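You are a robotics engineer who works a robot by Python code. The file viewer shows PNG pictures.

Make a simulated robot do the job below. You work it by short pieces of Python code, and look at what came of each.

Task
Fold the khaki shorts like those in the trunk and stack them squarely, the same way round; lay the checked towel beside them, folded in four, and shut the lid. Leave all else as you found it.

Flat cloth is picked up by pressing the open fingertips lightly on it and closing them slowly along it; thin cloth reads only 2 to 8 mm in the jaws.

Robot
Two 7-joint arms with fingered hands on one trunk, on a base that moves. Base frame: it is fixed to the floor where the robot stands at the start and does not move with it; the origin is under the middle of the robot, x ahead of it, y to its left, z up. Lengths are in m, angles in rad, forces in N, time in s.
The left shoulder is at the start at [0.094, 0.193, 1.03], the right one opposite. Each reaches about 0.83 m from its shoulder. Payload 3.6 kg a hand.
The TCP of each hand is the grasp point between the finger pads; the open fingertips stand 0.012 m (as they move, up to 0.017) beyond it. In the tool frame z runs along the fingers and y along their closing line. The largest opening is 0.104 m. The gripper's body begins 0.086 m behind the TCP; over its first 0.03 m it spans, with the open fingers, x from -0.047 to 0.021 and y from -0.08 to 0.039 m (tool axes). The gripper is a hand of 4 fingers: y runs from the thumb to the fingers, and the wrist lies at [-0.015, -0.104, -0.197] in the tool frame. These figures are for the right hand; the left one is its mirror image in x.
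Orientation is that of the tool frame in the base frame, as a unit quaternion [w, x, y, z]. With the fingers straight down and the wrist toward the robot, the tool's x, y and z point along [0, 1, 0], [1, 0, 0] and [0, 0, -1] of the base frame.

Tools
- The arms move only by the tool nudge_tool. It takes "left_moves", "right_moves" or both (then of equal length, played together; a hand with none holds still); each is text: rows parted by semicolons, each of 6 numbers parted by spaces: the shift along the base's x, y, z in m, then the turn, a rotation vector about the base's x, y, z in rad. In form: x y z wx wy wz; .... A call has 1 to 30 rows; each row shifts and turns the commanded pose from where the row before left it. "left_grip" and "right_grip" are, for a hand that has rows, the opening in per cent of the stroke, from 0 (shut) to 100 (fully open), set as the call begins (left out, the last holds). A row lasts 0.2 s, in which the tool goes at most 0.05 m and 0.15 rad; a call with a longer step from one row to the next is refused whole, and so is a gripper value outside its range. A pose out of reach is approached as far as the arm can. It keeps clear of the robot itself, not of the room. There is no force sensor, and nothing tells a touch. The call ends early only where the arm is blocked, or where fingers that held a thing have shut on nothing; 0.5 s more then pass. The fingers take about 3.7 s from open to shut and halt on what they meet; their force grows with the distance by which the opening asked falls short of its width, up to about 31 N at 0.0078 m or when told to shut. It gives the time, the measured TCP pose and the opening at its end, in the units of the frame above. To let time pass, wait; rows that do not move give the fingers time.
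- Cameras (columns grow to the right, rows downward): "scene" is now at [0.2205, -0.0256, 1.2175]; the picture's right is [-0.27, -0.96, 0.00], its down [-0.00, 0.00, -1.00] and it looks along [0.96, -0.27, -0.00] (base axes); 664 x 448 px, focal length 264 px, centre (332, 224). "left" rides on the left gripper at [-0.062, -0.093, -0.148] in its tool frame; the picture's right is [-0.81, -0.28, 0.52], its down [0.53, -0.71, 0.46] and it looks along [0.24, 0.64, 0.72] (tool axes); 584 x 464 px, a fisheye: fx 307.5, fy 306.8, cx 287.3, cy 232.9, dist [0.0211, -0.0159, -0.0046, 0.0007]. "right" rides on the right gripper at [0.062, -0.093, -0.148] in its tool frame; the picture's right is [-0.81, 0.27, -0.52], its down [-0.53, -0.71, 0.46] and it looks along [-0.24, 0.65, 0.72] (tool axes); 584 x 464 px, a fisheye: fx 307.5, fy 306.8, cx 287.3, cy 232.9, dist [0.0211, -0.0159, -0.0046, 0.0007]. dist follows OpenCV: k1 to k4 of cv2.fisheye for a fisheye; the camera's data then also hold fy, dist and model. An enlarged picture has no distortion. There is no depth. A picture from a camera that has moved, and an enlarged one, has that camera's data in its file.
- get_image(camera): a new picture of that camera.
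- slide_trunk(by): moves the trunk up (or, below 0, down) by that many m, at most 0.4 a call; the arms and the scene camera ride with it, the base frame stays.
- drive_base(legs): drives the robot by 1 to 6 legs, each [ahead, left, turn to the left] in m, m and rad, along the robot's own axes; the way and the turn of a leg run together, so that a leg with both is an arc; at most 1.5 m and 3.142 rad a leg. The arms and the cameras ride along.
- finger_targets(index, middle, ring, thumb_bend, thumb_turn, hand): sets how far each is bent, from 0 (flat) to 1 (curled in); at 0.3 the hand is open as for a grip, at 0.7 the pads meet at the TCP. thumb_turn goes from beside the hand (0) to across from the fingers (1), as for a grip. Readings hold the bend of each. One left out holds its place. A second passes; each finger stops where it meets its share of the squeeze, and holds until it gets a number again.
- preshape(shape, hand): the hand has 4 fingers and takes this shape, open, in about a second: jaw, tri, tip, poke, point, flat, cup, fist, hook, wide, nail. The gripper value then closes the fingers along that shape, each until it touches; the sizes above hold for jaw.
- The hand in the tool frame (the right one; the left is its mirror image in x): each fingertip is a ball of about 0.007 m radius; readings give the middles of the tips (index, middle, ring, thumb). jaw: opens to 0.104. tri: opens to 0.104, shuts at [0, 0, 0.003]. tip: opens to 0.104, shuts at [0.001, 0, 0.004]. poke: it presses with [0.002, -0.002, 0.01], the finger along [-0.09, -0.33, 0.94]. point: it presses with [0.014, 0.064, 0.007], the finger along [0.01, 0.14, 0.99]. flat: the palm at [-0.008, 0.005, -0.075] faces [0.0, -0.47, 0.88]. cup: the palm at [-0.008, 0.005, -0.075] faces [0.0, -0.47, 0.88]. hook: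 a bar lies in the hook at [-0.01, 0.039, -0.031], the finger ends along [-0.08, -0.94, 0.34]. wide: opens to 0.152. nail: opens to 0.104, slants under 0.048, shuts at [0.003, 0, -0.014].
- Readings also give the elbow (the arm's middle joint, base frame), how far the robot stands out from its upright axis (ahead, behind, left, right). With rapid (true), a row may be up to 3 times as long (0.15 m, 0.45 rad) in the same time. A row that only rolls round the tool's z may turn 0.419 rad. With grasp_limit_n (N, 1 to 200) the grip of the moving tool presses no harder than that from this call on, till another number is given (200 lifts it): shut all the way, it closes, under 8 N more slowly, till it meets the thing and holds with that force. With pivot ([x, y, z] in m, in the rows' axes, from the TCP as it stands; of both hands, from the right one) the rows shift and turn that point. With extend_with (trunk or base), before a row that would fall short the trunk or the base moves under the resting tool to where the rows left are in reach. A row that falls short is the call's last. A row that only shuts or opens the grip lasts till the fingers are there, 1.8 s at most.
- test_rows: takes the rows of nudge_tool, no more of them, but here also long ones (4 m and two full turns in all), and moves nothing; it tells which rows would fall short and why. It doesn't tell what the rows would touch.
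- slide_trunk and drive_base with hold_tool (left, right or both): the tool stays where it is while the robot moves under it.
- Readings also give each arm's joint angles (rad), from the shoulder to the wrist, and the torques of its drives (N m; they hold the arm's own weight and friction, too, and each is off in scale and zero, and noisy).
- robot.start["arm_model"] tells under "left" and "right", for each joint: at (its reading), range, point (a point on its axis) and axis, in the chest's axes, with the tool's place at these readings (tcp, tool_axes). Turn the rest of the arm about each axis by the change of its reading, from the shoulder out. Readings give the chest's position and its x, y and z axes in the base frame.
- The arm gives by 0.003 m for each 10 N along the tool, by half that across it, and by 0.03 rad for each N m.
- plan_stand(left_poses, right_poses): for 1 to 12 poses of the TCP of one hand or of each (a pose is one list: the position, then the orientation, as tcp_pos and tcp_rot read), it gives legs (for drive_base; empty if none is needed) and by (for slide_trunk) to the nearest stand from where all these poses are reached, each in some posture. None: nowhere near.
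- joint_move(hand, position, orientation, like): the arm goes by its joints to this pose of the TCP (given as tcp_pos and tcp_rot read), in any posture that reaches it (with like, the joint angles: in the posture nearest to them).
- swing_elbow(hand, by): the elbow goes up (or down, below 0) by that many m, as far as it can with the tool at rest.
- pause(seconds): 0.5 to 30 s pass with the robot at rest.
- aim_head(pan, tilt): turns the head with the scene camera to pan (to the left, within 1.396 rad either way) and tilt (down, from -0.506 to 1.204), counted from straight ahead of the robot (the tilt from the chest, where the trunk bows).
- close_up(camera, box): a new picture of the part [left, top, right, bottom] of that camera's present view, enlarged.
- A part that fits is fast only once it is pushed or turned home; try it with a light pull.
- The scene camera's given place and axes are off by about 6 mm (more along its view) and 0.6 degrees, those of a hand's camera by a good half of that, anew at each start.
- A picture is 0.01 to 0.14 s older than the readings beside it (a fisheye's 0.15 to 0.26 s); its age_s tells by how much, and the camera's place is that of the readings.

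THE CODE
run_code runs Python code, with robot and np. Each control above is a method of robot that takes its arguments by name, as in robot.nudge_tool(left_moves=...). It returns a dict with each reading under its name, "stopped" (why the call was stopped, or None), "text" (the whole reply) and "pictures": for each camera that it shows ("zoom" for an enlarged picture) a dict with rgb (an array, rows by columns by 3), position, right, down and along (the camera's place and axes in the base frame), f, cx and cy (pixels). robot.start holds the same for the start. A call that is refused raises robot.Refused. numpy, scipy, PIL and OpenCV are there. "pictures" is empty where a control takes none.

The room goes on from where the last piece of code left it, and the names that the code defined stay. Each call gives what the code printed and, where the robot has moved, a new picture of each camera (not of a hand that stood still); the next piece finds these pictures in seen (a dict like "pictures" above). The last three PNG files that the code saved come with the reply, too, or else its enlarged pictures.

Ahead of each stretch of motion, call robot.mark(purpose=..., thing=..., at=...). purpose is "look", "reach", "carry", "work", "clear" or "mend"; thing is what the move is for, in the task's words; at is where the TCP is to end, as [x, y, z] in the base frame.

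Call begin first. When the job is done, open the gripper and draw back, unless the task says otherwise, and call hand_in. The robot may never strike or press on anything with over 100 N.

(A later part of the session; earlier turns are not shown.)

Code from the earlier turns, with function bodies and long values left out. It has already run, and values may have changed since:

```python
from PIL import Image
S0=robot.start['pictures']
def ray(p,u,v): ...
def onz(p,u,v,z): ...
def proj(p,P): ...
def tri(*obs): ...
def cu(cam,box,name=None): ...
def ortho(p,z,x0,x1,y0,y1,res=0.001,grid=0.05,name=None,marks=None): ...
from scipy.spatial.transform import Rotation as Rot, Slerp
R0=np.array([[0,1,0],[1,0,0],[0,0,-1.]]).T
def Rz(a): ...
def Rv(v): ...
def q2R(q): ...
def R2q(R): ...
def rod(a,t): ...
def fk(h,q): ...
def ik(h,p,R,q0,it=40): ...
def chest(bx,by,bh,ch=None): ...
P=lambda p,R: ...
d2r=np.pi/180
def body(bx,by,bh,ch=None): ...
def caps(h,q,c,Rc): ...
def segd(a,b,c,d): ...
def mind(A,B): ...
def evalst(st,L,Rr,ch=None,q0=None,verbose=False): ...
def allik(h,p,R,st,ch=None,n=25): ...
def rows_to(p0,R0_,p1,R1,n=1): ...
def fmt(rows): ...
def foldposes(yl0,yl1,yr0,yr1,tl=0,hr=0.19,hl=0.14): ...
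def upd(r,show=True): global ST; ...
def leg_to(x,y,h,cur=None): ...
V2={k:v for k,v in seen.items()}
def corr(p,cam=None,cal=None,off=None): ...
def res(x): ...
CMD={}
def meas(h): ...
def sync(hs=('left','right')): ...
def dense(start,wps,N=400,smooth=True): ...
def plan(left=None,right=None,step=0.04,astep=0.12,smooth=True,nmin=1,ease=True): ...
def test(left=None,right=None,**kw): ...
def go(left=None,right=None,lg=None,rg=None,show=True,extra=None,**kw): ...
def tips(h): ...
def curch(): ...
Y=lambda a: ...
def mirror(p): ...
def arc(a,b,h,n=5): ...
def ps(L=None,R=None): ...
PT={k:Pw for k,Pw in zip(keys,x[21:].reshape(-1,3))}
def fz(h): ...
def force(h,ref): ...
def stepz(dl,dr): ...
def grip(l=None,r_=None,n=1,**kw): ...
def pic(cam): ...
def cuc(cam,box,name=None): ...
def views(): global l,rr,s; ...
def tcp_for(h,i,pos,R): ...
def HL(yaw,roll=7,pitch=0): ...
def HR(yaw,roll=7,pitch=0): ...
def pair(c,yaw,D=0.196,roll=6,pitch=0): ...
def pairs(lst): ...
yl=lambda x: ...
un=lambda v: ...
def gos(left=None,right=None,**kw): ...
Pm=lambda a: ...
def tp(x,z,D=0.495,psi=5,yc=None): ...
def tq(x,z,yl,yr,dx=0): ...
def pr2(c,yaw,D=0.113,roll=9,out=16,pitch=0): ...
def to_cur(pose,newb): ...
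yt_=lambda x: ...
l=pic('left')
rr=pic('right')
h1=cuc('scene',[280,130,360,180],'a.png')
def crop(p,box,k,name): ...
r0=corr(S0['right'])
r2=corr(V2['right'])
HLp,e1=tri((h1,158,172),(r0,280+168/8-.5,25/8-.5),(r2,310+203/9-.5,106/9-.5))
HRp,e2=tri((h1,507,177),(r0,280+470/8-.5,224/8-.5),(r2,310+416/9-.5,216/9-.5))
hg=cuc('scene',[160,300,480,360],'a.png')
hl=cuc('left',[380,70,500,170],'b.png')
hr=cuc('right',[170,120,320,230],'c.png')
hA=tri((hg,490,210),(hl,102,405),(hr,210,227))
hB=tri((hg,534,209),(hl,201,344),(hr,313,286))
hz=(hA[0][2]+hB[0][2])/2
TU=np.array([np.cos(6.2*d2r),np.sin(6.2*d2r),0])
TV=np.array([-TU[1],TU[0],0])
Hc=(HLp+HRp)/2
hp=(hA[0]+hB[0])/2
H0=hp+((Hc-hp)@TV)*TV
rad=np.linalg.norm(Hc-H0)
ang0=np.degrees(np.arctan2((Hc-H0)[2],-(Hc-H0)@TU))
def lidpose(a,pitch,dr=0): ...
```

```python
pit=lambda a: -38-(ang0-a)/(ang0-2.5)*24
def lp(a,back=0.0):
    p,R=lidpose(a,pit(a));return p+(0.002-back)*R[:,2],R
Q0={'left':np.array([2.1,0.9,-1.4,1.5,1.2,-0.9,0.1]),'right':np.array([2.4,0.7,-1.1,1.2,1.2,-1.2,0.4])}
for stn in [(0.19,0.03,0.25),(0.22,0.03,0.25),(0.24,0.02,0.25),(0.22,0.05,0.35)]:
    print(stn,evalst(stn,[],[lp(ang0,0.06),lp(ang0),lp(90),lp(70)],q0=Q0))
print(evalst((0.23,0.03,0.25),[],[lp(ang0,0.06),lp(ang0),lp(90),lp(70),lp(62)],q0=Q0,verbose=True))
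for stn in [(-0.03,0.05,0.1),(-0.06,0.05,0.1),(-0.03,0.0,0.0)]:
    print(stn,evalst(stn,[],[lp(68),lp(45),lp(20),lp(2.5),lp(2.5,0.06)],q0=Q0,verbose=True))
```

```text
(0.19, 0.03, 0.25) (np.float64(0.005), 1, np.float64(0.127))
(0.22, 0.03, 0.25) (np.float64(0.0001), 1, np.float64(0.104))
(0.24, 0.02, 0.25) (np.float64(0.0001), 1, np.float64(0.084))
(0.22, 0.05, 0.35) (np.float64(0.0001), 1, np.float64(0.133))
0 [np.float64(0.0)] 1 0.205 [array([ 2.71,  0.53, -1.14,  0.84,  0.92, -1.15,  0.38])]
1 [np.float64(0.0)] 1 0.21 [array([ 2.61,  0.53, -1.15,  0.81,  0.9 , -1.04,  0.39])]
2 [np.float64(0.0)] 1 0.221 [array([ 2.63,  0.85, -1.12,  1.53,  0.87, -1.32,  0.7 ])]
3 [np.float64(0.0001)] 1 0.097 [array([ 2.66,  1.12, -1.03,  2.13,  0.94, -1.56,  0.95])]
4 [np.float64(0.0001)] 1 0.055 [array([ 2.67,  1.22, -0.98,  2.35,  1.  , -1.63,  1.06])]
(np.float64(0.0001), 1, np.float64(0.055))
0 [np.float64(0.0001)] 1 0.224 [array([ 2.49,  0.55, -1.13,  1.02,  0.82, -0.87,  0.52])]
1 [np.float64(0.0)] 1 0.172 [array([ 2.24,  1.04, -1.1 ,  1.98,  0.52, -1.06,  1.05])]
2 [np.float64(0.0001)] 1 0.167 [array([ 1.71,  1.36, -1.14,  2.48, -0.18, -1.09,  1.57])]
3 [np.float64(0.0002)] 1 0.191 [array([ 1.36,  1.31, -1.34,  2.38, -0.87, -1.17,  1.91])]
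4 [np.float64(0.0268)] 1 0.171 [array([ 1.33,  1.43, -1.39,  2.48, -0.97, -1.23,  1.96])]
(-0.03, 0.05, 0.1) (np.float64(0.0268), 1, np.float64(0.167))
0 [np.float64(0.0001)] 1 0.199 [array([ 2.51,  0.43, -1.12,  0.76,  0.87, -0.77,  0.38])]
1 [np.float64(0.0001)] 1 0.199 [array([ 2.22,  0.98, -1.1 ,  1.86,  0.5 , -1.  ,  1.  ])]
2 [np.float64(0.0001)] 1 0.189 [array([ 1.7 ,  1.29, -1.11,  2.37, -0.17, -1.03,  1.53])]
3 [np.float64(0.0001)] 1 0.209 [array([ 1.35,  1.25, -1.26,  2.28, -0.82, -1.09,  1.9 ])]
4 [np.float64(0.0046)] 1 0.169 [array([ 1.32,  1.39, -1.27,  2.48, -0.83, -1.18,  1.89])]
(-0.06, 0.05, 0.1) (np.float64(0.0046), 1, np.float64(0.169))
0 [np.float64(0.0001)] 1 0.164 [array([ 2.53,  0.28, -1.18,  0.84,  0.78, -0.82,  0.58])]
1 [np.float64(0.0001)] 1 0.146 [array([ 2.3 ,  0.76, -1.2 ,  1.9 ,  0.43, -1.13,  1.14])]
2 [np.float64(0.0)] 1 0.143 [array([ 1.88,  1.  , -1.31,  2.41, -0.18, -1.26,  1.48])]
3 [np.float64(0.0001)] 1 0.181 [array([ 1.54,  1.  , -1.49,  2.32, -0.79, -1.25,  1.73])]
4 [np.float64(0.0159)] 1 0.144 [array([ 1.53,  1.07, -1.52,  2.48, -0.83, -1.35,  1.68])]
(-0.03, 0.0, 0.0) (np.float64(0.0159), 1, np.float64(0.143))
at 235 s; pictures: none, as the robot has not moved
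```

```python
robot.mark(purpose="clear", thing="lid", at=[0.55,0.30,1.0])
gos([([0.63,0.12,1.0],HL(3,6,-4)),([0.56,0.30,1.0],HL(0,6,0))],None,step=0.045,show=False)
robot.mark(purpose="reach", thing="lid", at=[float(x) for x in lp(ang0)[0]])
r=upd(robot.drive_base(legs=[leg_to(0.23,0.03,0.25)]));sync()
pit=lambda a: -38-(ang0-a)/(ang0-2.5)*19
pre=lp(ang0,0.06)
gos(None,[([0.87,-0.12,1.20],Rz(8*d2r)@Pm(-25)@R0),([0.96,-0.082,1.295],pre[1]),pre],rg=42,step=0.04,extra=dict(grasp_limit_n=200))
h1=cuc('scene',[330,90,490,210],'a.png');h2=cuc('right',[170,150,400,380],'b.png')
```

```text
stopped None t 239.5 base [0.2252, 0.0308, 0.255] chest [0.3038, 0.0517, 1.0427]
left [0.5468, 0.5143, 1.0002] [0.04, 0.651, 0.757, -0.033] w 0.027 q [2.238, 1.656, -1.03, 2.0, 1.726, -1.442, 0.321] el [0.19, 0.544, 1.046]
right [0.7673, -0.1604, 1.0004] [-0.01, 0.609, 0.79, 0.073] w 0.027 q [2.115, 1.499, -0.918, 2.14, 1.492, -1.395, 0.686] el [0.491, -0.419, 1.044]
stopped None t 242.4 base [0.2252, 0.031, 0.255] chest [0.3038, 0.0516, 1.0423]
left [0.5469, 0.5142, 1.0004] [0.04, 0.651, 0.757, -0.033] w 0.027 q [2.238, 1.656, -1.028, 2.0, 1.726, -1.443, 0.321] el [0.19, 0.545, 1.045]
right [1.0192, -0.0742, 1.2899] [0.216, 0.632, 0.705, 0.24] w 0.0429 q [2.651, 0.504, -0.965, 0.836, 0.799, -1.206, 0.321] el [0.642, -0.194, 1.1681]
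right err [-0.0002 -0.0001 -0.0002] tq [14.97, -1.85, 2.84, 2.87, -0.22, 1.39, 0.26]
at 242 s; pictures: scene, right, left, a.png, b.png
```

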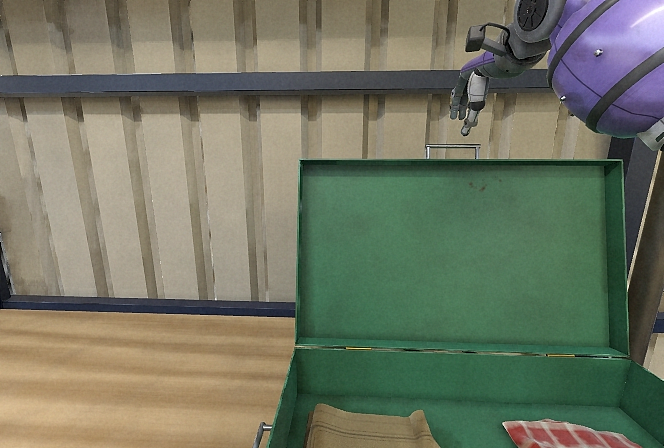

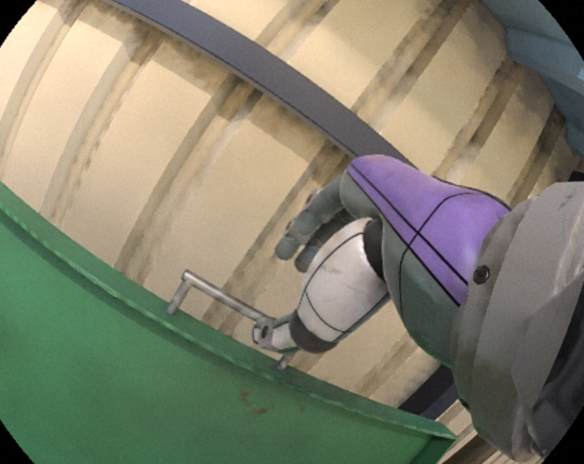

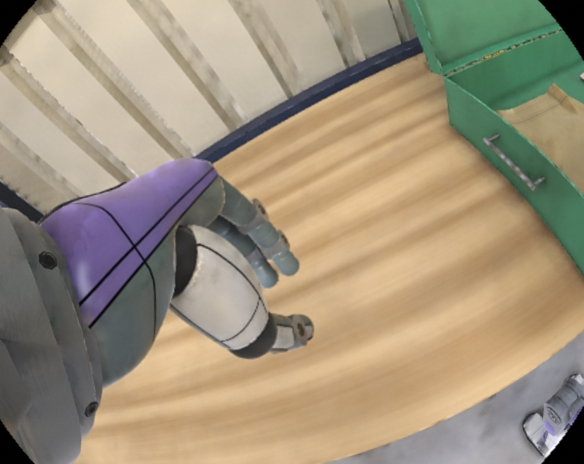

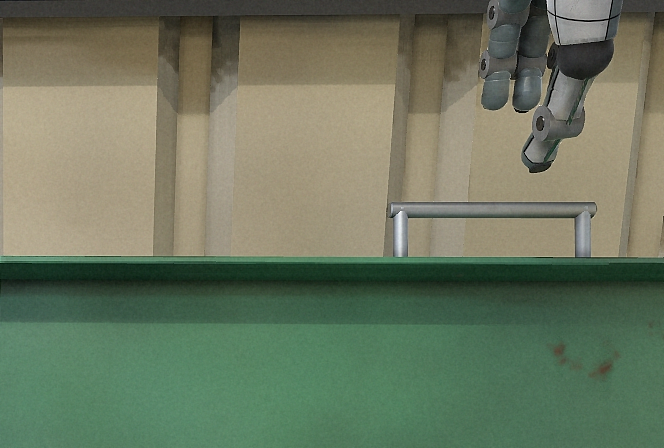

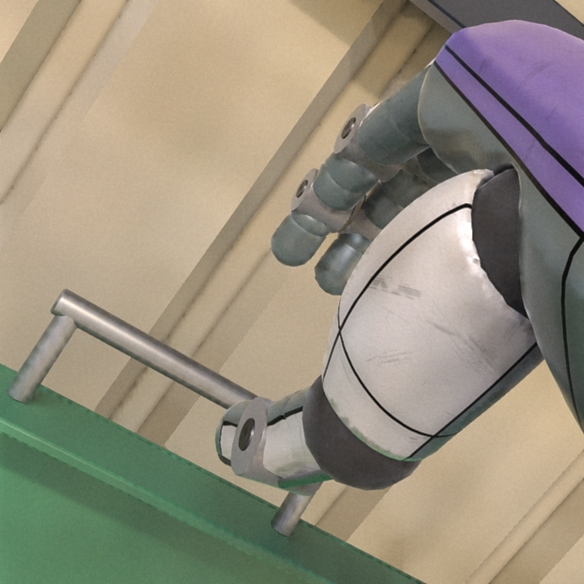

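```python
print(proj(h2,np.array([HLp,HRp])).round(0),proj(h1,np.array([HLp,HRp])).round(0),proj(h1,tips('right')).round(0))
X,e=tri((h1,400,210),(h2,74,306));print(X,e,X-HLp)
```

```text
[[ 65. 311.]
 [321. 451.]] [[397. 214.]
 [577. 215.]] [[494.  97.]
 [528.  96.]
 [560.  88.]
 [538. 153.]]
[ 1.0498 -0.0222  1.2468] [0.0001, 0.0001] [ 0.0012 -0.0014  0.0022]
at 242 s; pictures: none, as the robot has not moved
```

```python
Hc=Hc+[0.001,0.0,0.002];rad=np.linalg.norm(Hc-H0);ang0=np.degrees(np.arctan2((Hc-H0)[2],-(Hc-H0)@TU));print(rad,ang0)
def lp(a,back=0.0,dr=0.0):
    p,R=lidpose(a,pit(a),dr);return p+(0.002-back)*R[:,2]+0.006*TV,R
gos(None,[lp(ang0)],step=0.016,show=False)
TQ={h:fz(h)[1] for h in CMD}
robot.mark(purpose="work", thing="lid", at=[float(x) for x in lp(ang0)[0]])
grip(None,0,n=2)
print(force('right',TQ['right']).round(1))
h2=cuc('right',[170,150,400,380],'b.png');h1=cuc('scene',[400,100,520,190],'a.png')
```

```text
0.4141728055624692 107.22351845850453
stopped None t 246.2
right [1.059, -0.0643, 1.2394] 0.0 [0.71, 0.72, 0.71, 0.68, 1.0] [[0.0063, 0.0024, 0.0033], [-0.0096, -0.001, 0.0018], [-0.0269, 0.0044, -0.0013], [0.001, -0.0061, 0.001]]
[ -7.4  -0.7 -13.7]
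at 246 s; pictures: scene, right, b.png, a.png
```

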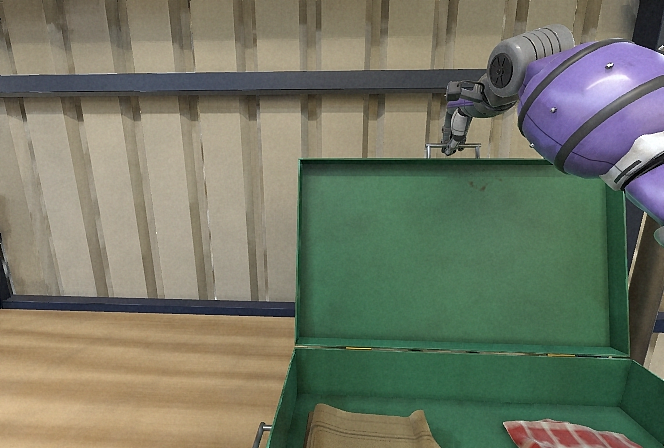

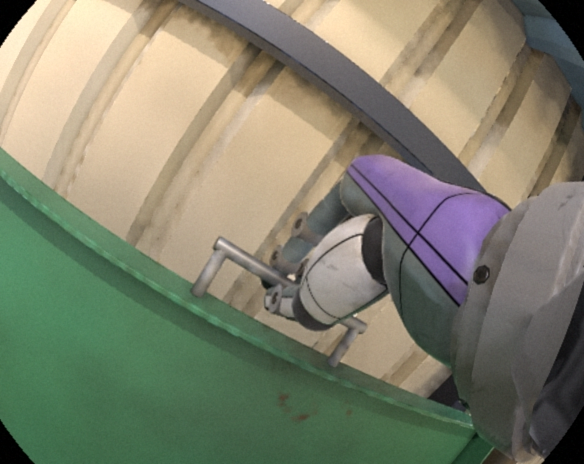

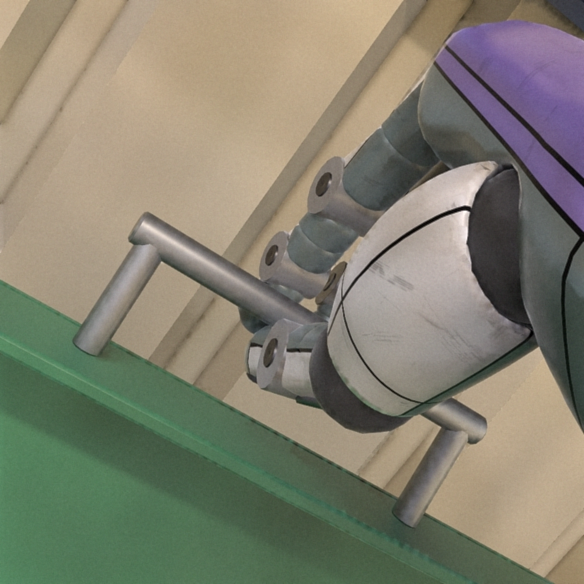

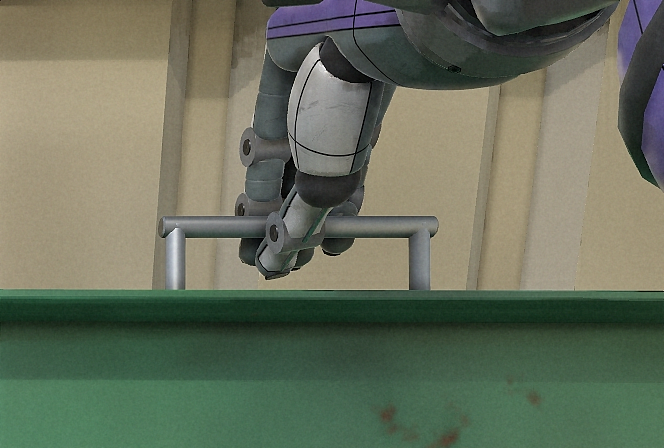

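```python
def lp(a,back=0.0,dr=0.0):
    p,R=lidpose(a,pit(a),dr);return p+(0.013-back)*R[:,2]+0.006*TV,R
w=[lp(a) for a in (104,98,92,86,80,74,68)]
robot.mark(purpose="work", thing="lid", at=[float(x) for x in w[-1][0]])
gos(None,w,step=0.02)
h2=cuc('right',[170,150,400,380],'b.png')
```

```text
stopped None t 249.7 base [0.2252, 0.0311, 0.255] chest [0.3045, 0.0515, 1.0419]
left [0.5473, 0.5141, 1.0004] [0.039, 0.651, 0.757, -0.034] w 0.027 q [2.239, 1.656, -1.026, 1.998, 1.728, -1.445, 0.321] el [0.191, 0.545, 1.045]
right [0.7892, -0.094, 1.224] [0.256, 0.618, 0.688, 0.282] w 0.0 q [2.505, 1.072, -0.843, 2.159, 0.92, -1.672, 0.916] el [0.585, -0.346, 1.098]
right err [ 0.001  -0.0009 -0.0016] tq [11.64, -3.28, 5.28, -1.73, -1.12, 2.37, 0.28]
at 250 s; pictures: scene, right, b.png
```

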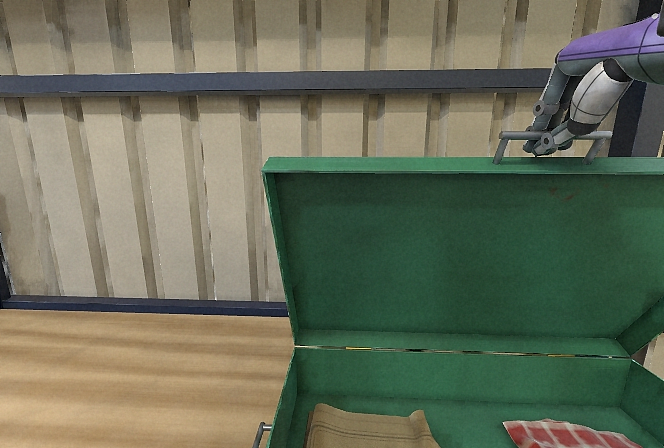

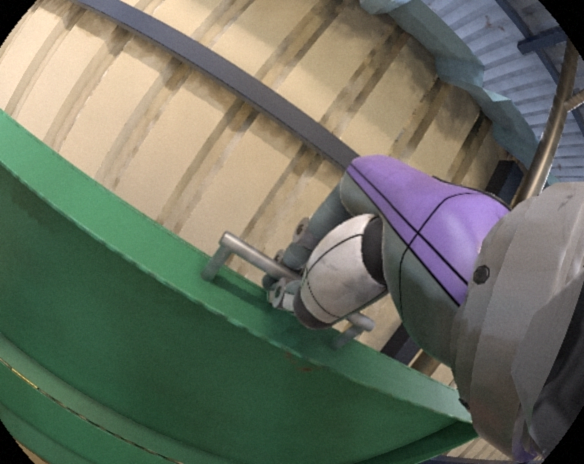

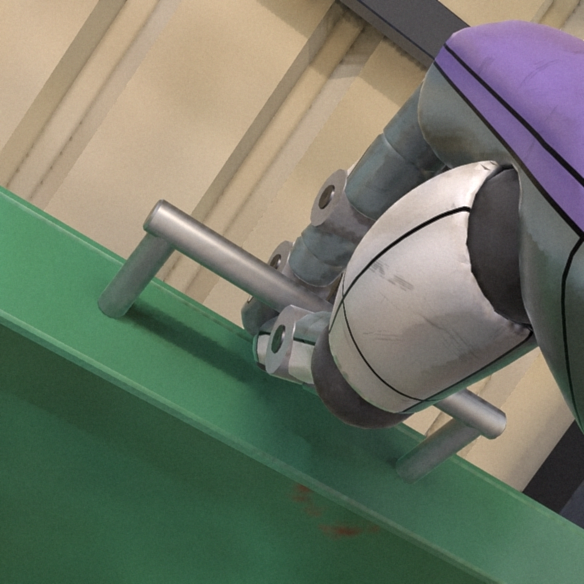

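```python
c0=CMD['right']
r=upd(robot.drive_base(legs=[leg_to(-0.06,0.03,0.08)],hold_tool='right'));sync()
print((CMD['right'][0]-c0[0]).round(4),Rot.from_matrix(CMD['right'][1]@c0[1].T).as_rotvec().round(3),r['right_joint torques'])
h2=cuc('right',[170,150,400,380],'b.png')
```

```text
stopped None t 255.7 base [-0.0547, 0.0356, 0.071] chest [0.022, 0.0397, 1.0432]
left [0.3465, 0.4494, 0.9997] [0.036, 0.719, 0.693, -0.038] w 0.027 q [2.236, 1.658, -1.03, 2.0, 1.726, -1.44, 0.321] el [0.001, 0.544, 1.046]
right [0.7892, -0.0961, 1.2227] [0.256, 0.619, 0.688, 0.28] w 0.0 q [2.489, 0.286, -0.97, 0.639, 0.78, -0.805, 0.305] el [0.344, -0.197, 1.133]
[ 0.001  -0.003  -0.0029] [-0.007  0.009 -0.005] [23.1, 3.66, 3.88, 2.44, -1.3, 2.8, 0.16]
at 256 s; pictures: scene, left, b.png
```

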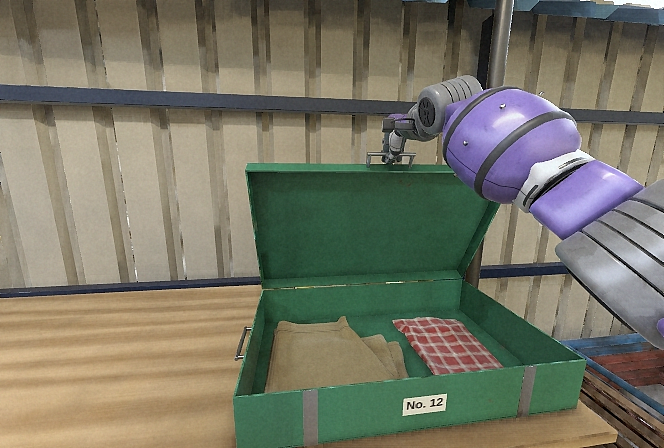

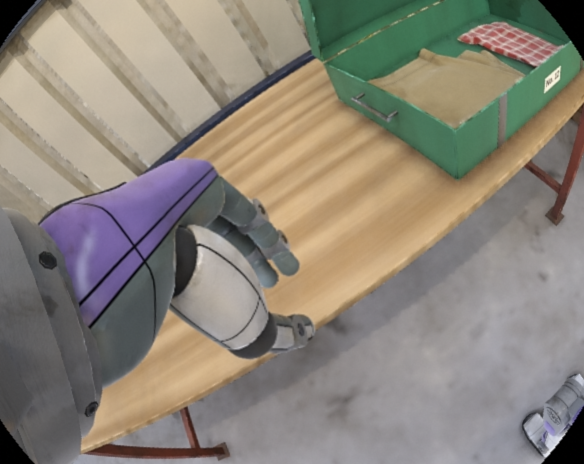

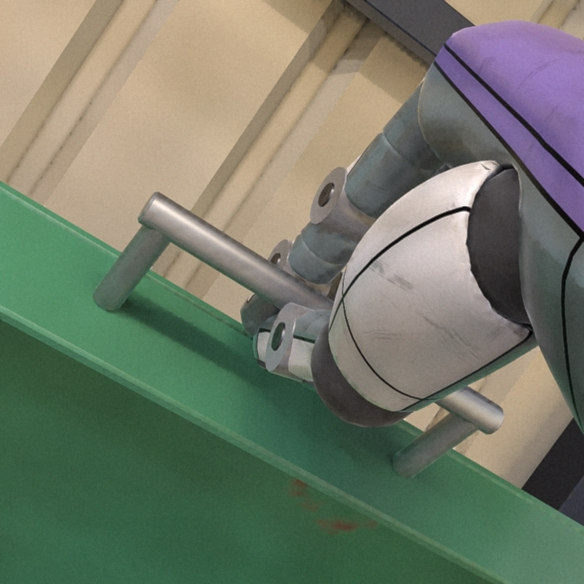

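```python
views();print('trunk FL bottom',onz(l,459,179,0.742),PT['tFLb'])
w=[lp(a) for a in (63,56,49,42,35,28,21,14,8)]
robot.mark(purpose="work", thing="lid", at=[float(x) for x in lp(2.0)[0]])
gos(None,w,step=0.022)
h2=cuc('right',[170,150,400,380],'b.png');h1=cuc('scene',[200,280,664,448],'a.png')
```

```text
trunk FL bottom [0.52156724 0.18662045 0.742     ] [0.51974132 0.18912352 0.74309478]
stopped None t 260.3 base [-0.0546, 0.0355, 0.071] chest [0.0231, 0.0383, 1.0434]
left [0.3476, 0.4481, 1.0] [0.036, 0.719, 0.693, -0.038] w 0.027 q [2.236, 1.658, -1.031, 2.0, 1.726, -1.44, 0.321] el [0.001, 0.544, 1.047]
right [0.5393, -0.122, 0.9014] [0.312, 0.59, 0.658, 0.35] w 0.0 q [1.36, 1.136, -1.042, 2.34, -0.45, -1.058, 1.559] el [0.182, -0.417, 0.926]
right err [ 0.003  -0.0015  0.0003] tq [10.83, 3.65, 6.77, 6.97, -1.52, 0.99, 0.38]
at 260 s; pictures: scene, right, b.png, a.png
```

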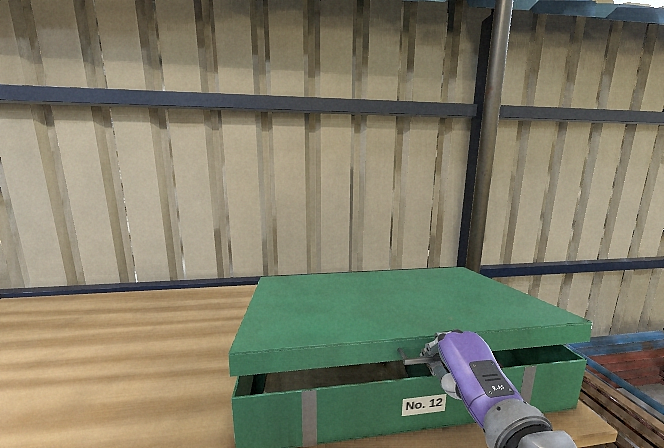

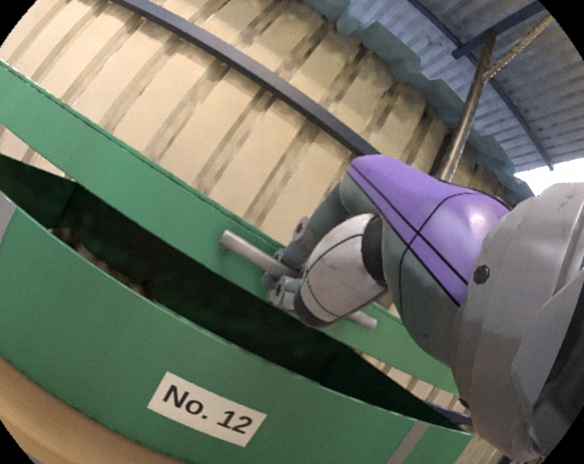

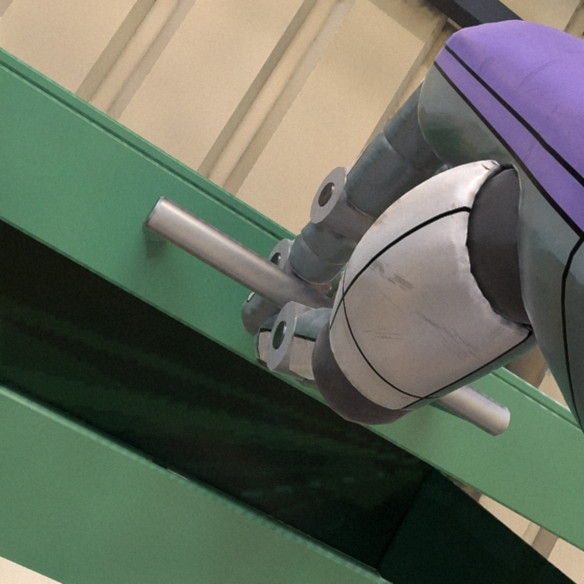

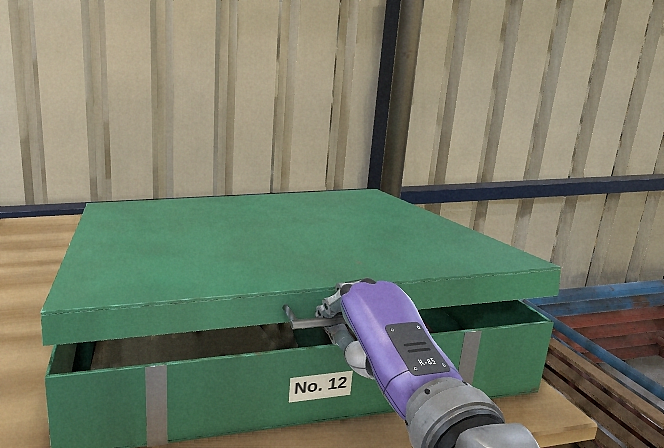

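```python
TQ={h:fz(h)[1] for h in CMD}
gos(None,[lp(4.5),lp(2.0)],step=0.009)
print('dF',force('right',TQ['right']).round(1))
h2=cuc('right',[120,150,420,450],'b.png')
```

```text
stopped None t 262.1 base [-0.0545, 0.0355, 0.071] chest [0.023, 0.0384, 1.0425]
left [0.3473, 0.4482, 0.9999] [0.036, 0.719, 0.693, -0.037] w 0.027 q [2.238, 1.656, -1.028, 2.0, 1.726, -1.442, 0.321] el [0.001, 0.544, 1.046]
right [0.5355, -0.1222, 0.8614] [0.319, 0.585, 0.653, 0.36] w 0.0 q [1.26, 1.114, -1.086, 2.279, -0.658, -1.042, 1.677] el [0.174, -0.413, 0.908]
right err [ 0.0028 -0.0013  0.0033] tq [7.73, 4.68, 4.44, 6.68, -0.91, 0.67, 0.37]
dF [6.4 3.  3.9]
at 262 s; pictures: scene, right, b.png
```

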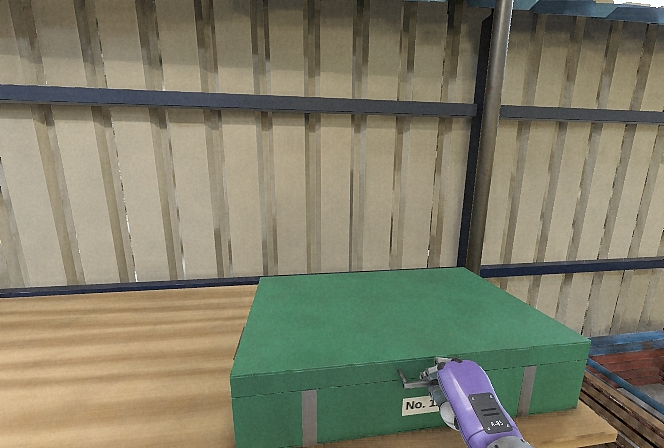

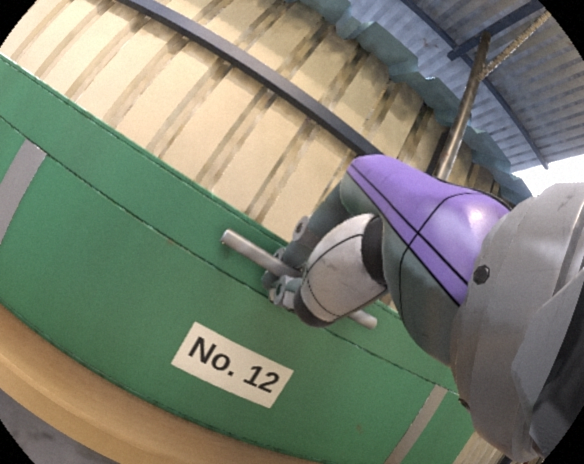

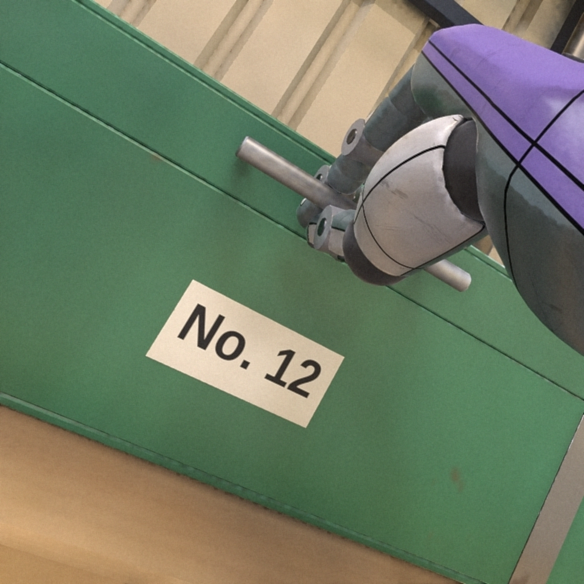

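```python
robot.mark(purpose="clear", thing="lid", at=[0.45,-0.28,1.0])
grip(None,24,n=1)
p,R=CMD['right']
gos(None,[(p-0.04*R[:,2],R),([0.47,-0.19,0.95],Rz(6*d2r)@Pm(-30)@R0),([0.45,-0.30,1.0],HR(5,6,-8))],step=0.035,show=False)
gos(None,[(CMD['right'][0],None)],rg=60,show=False) if False else None
upd(robot.aim_head(pan=0.05,tilt=0.5),False);
```

```text
stopped None t 263.6
right [0.5323, -0.122, 0.8585] 0.0251 [0.6, 0.61, 0.61, 0.6, 1.0] [[0.0071, 0.0189, 0.0038], [-0.0115, 0.0185, 0.0024], [-0.0282, 0.0199, 0.0005], [0.0008, -0.02, 0.0024]]
Traceback (most recent call last):
  File "code132", line 5, in <module>
    gos(None,[(p-0.04*R[:,2],R),([0.47,-0.19,0.95],Rz(6*d2r)@Pm(-30)@R0),([0.45,-0.30,1.0],HR(5,6,-8))],step=0.035,show=False)
    ~~~^^^^^^^^^^^^^^^^^^^^^^^^^^^^^^^^^^^^^^^^^^^^^^^^^^^^^^^^^^^^^^^^^^^^^^^^^^^^^^^^^^^^^^^^^^^^^^^^^^^^^^^^^^^^^^^^^^^^^^^
  File "code75", line 8, in gos
    if 'every row' not in t: raise RuntimeError('NOT RUN %d %s'%(n,t))
                             ^^^^^^^^^^^^^^^^^^^^^^^^^^^^^^^^^^^^^^^^^
RuntimeError: NOT RUN 10 right hand would fall short: row 3, 4, 5, 6, 7 (row 3: joint 4 at its end (1 is at the shoulder); short by 0.005 m and 0.017 rad; another posture of the arm reaches the last pose; with extend_with the robot looks for a place from which the rows are in reach)
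right fingertips at the last pose, as now bent (base frame): [[0.468, -0.292, 1.0], [0.47, -0.31, 0.999], [0.472, -0.327, 1.0], [0.43, -0.302, 0.995]]
at 264 s; pictures: scene, right
```

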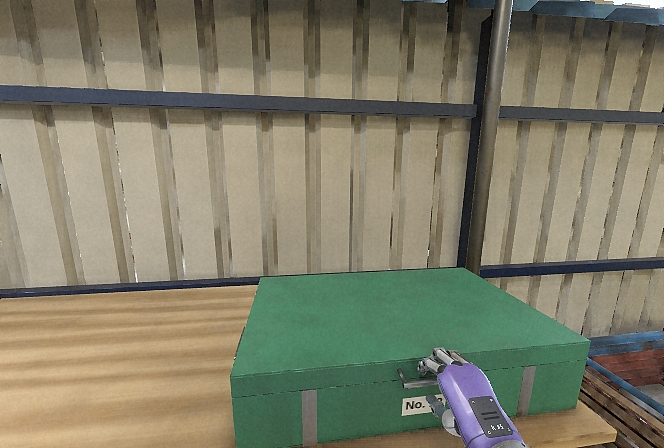

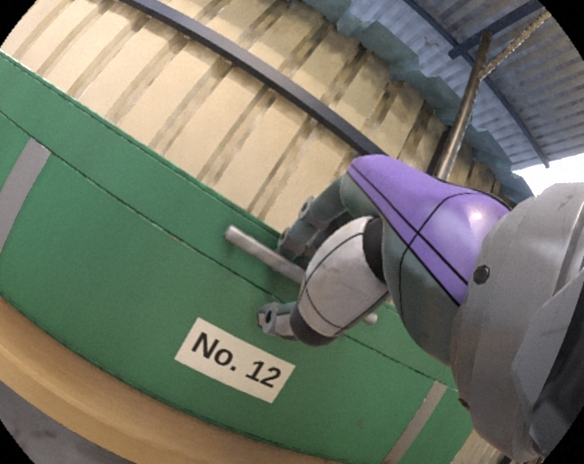

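```python
Rp=lambda a: Rz(6.2*d2r)@Pm(a)@R0
w=[(p-0.022*R[:,2],Rp(-52)),([0.495,-0.128,0.882],Rp(-40)),([0.475,-0.20,0.93],Rp(-15)),([0.46,-0.31,1.0],HR(5,6,0))]
gos(None,w,step=0.035,astep=0.12,show=False)
upd(robot.aim_head(pan=0.05,tilt=0.5),False);
```

```text
at 267 s; pictures: scene, right
```

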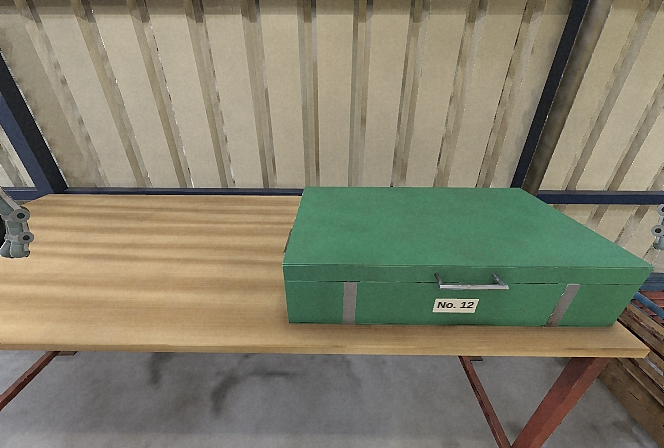

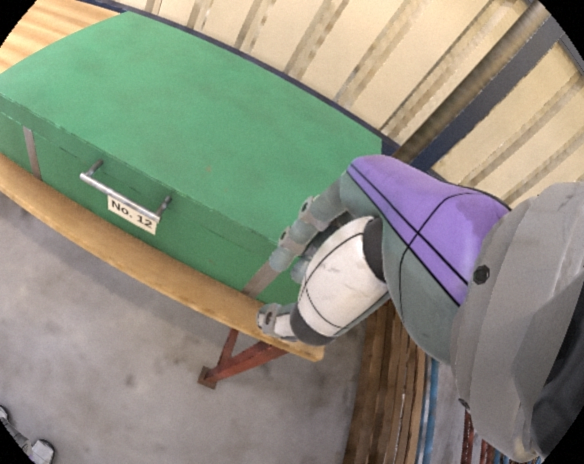

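```python
r = robot.get_image(camera="scene")
from PIL import Image
Image.fromarray(r["pictures"]["scene"]["rgb"].astype(np.uint8)).resize((1328,896)).save("final_scene.png")
print(r["text"][:1500])
```

```text
taken
at 267 s; pictures: final_scene.png
```

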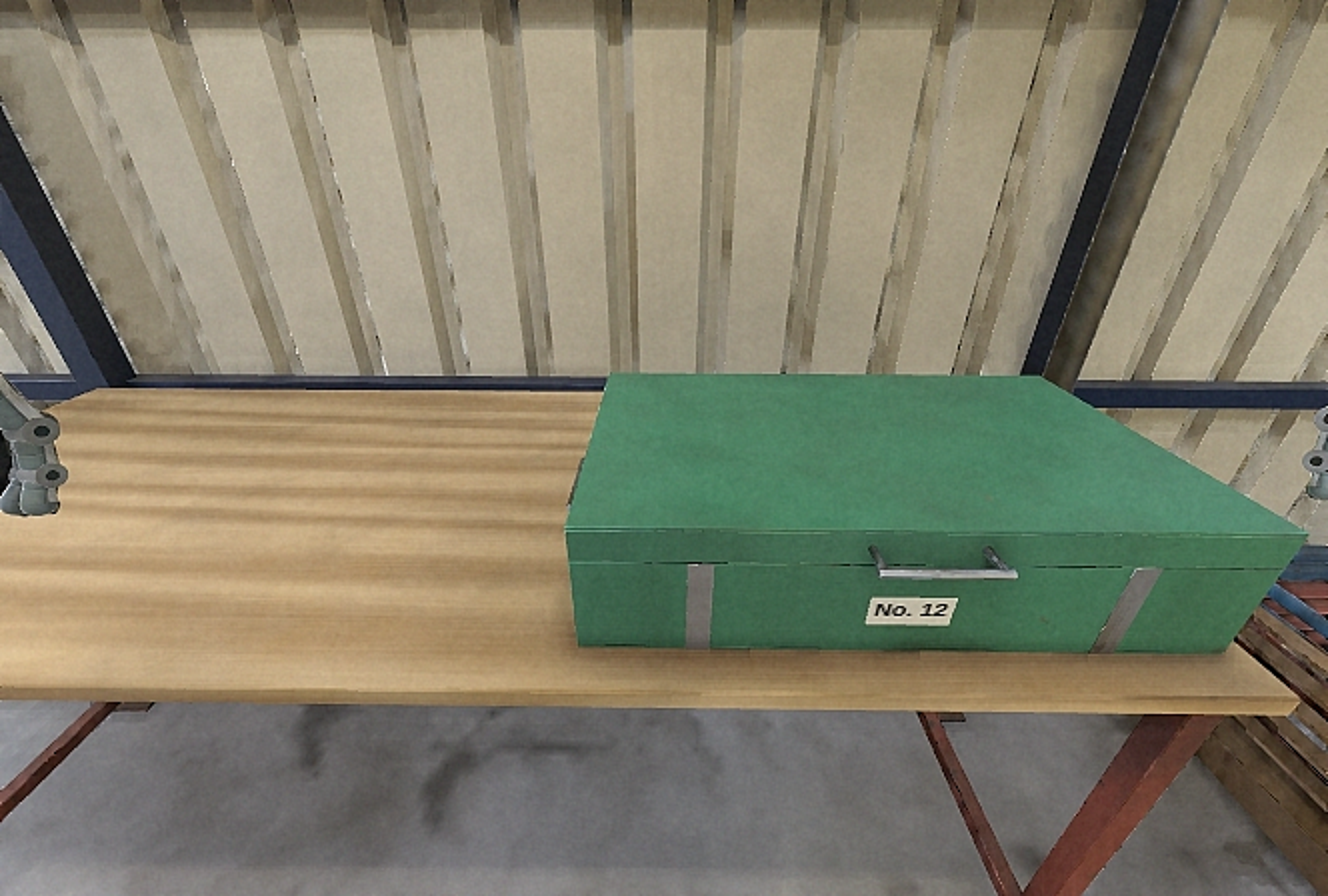

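```python
robot.mark(purpose="clear", thing="lid", at=[0.46,-0.31,1.0])
r = robot.nudge_tool(left_moves="0 0 0 0 0 0", right_moves="0 0 0 0 0 0", left_grip=100, right_grip=100)
print(r["stopped"]); print(r["text"][:1500])
```

```text
None
clock: 269.0
left_tcp_pos: [0.3461, 0.4484, 1.0003]
left_tcp_rot: [0.037, 0.719, 0.693, -0.037]
left_grip_width: 0.0961
left_shape: jaw
left_bend: [0.3, 0.3, 0.3, 0.34, 0.97]
left_fingertips: [[-0.0068, 0.0599, 0.0024], [0.011, 0.0593, 0.0042], [0.0281, 0.0611, 0.0004], [-0.0002, -0.0603, 0.0013]]
left_joint angles: [2.234, 1.658, -1.031, 2.002, 1.726, -1.438, 0.321]
left_joint torques: [5.43, -0.05, 5.57, -1.89, -0.17, 0.78, 0.11]
left_elbow: [-0.0, 0.5441, 1.047]
right_tcp_pos: [0.4593, -0.3109, 1.0005]
right_tcp_rot: [-0.037, 0.675, 0.736, 0.037]
right_grip_width: 0.0967
right_shape: jaw
right_bend: [0.31, 0.3, 0.3, 0.33, 0.97]
right_fingertips: [[0.0061, 0.0578, 0.0029], [-0.0111, 0.0586, 0.0047], [-0.028, 0.0585, -0.0003], [0.0003, -0.0593, 0.0017]]
right_joint angles: [1.957, 1.44, -0.747, 1.876, 1.539, -1.497, 0.438]
right_joint torques: [7.93, 2.49, 5.39, 0.31, -0.05, 0.83, 0.19]
right_elbow: [0.135, -0.454, 1.038]
left joints allow a turn about the tool's z of: [1.571, -1.047]
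right joints allow a turn about the tool's z of: [1.396, -1.571]
trunk travel left (down, up): [-0.259, 0.277]
robot x, y, heading: [-0.0546, 0.0355, 0.071]
stands out: [0.57, 0.29, 0.57, 0.56]
chest position: [0.0215, 0.0386, 1.0437]
chest axes: [[0.8044, 0.0547, -0.5916], [-0.0678, 0.9977, 0.0], [0.5902, 0.0401, 0.8063]]
head pan, tilt: [0.049, 0.497]
at 269 s; pictures: scene, right, left
```

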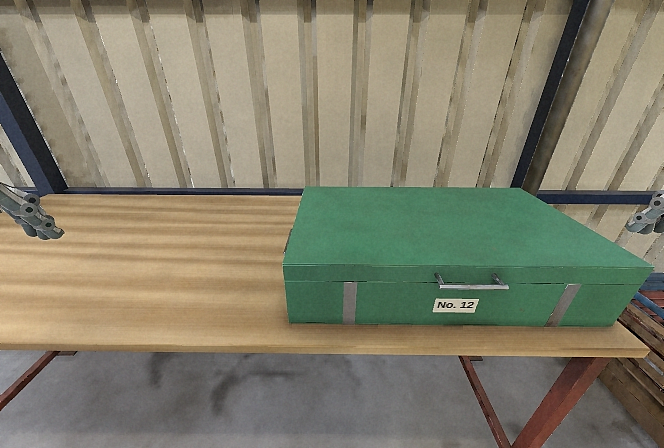

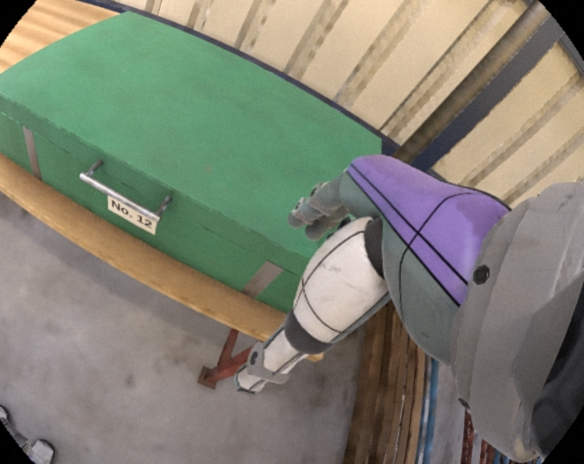

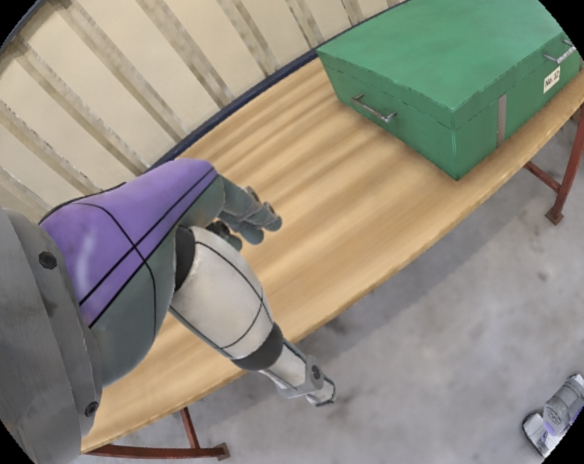

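Request:
hand_in()

```text
Handed in.
```

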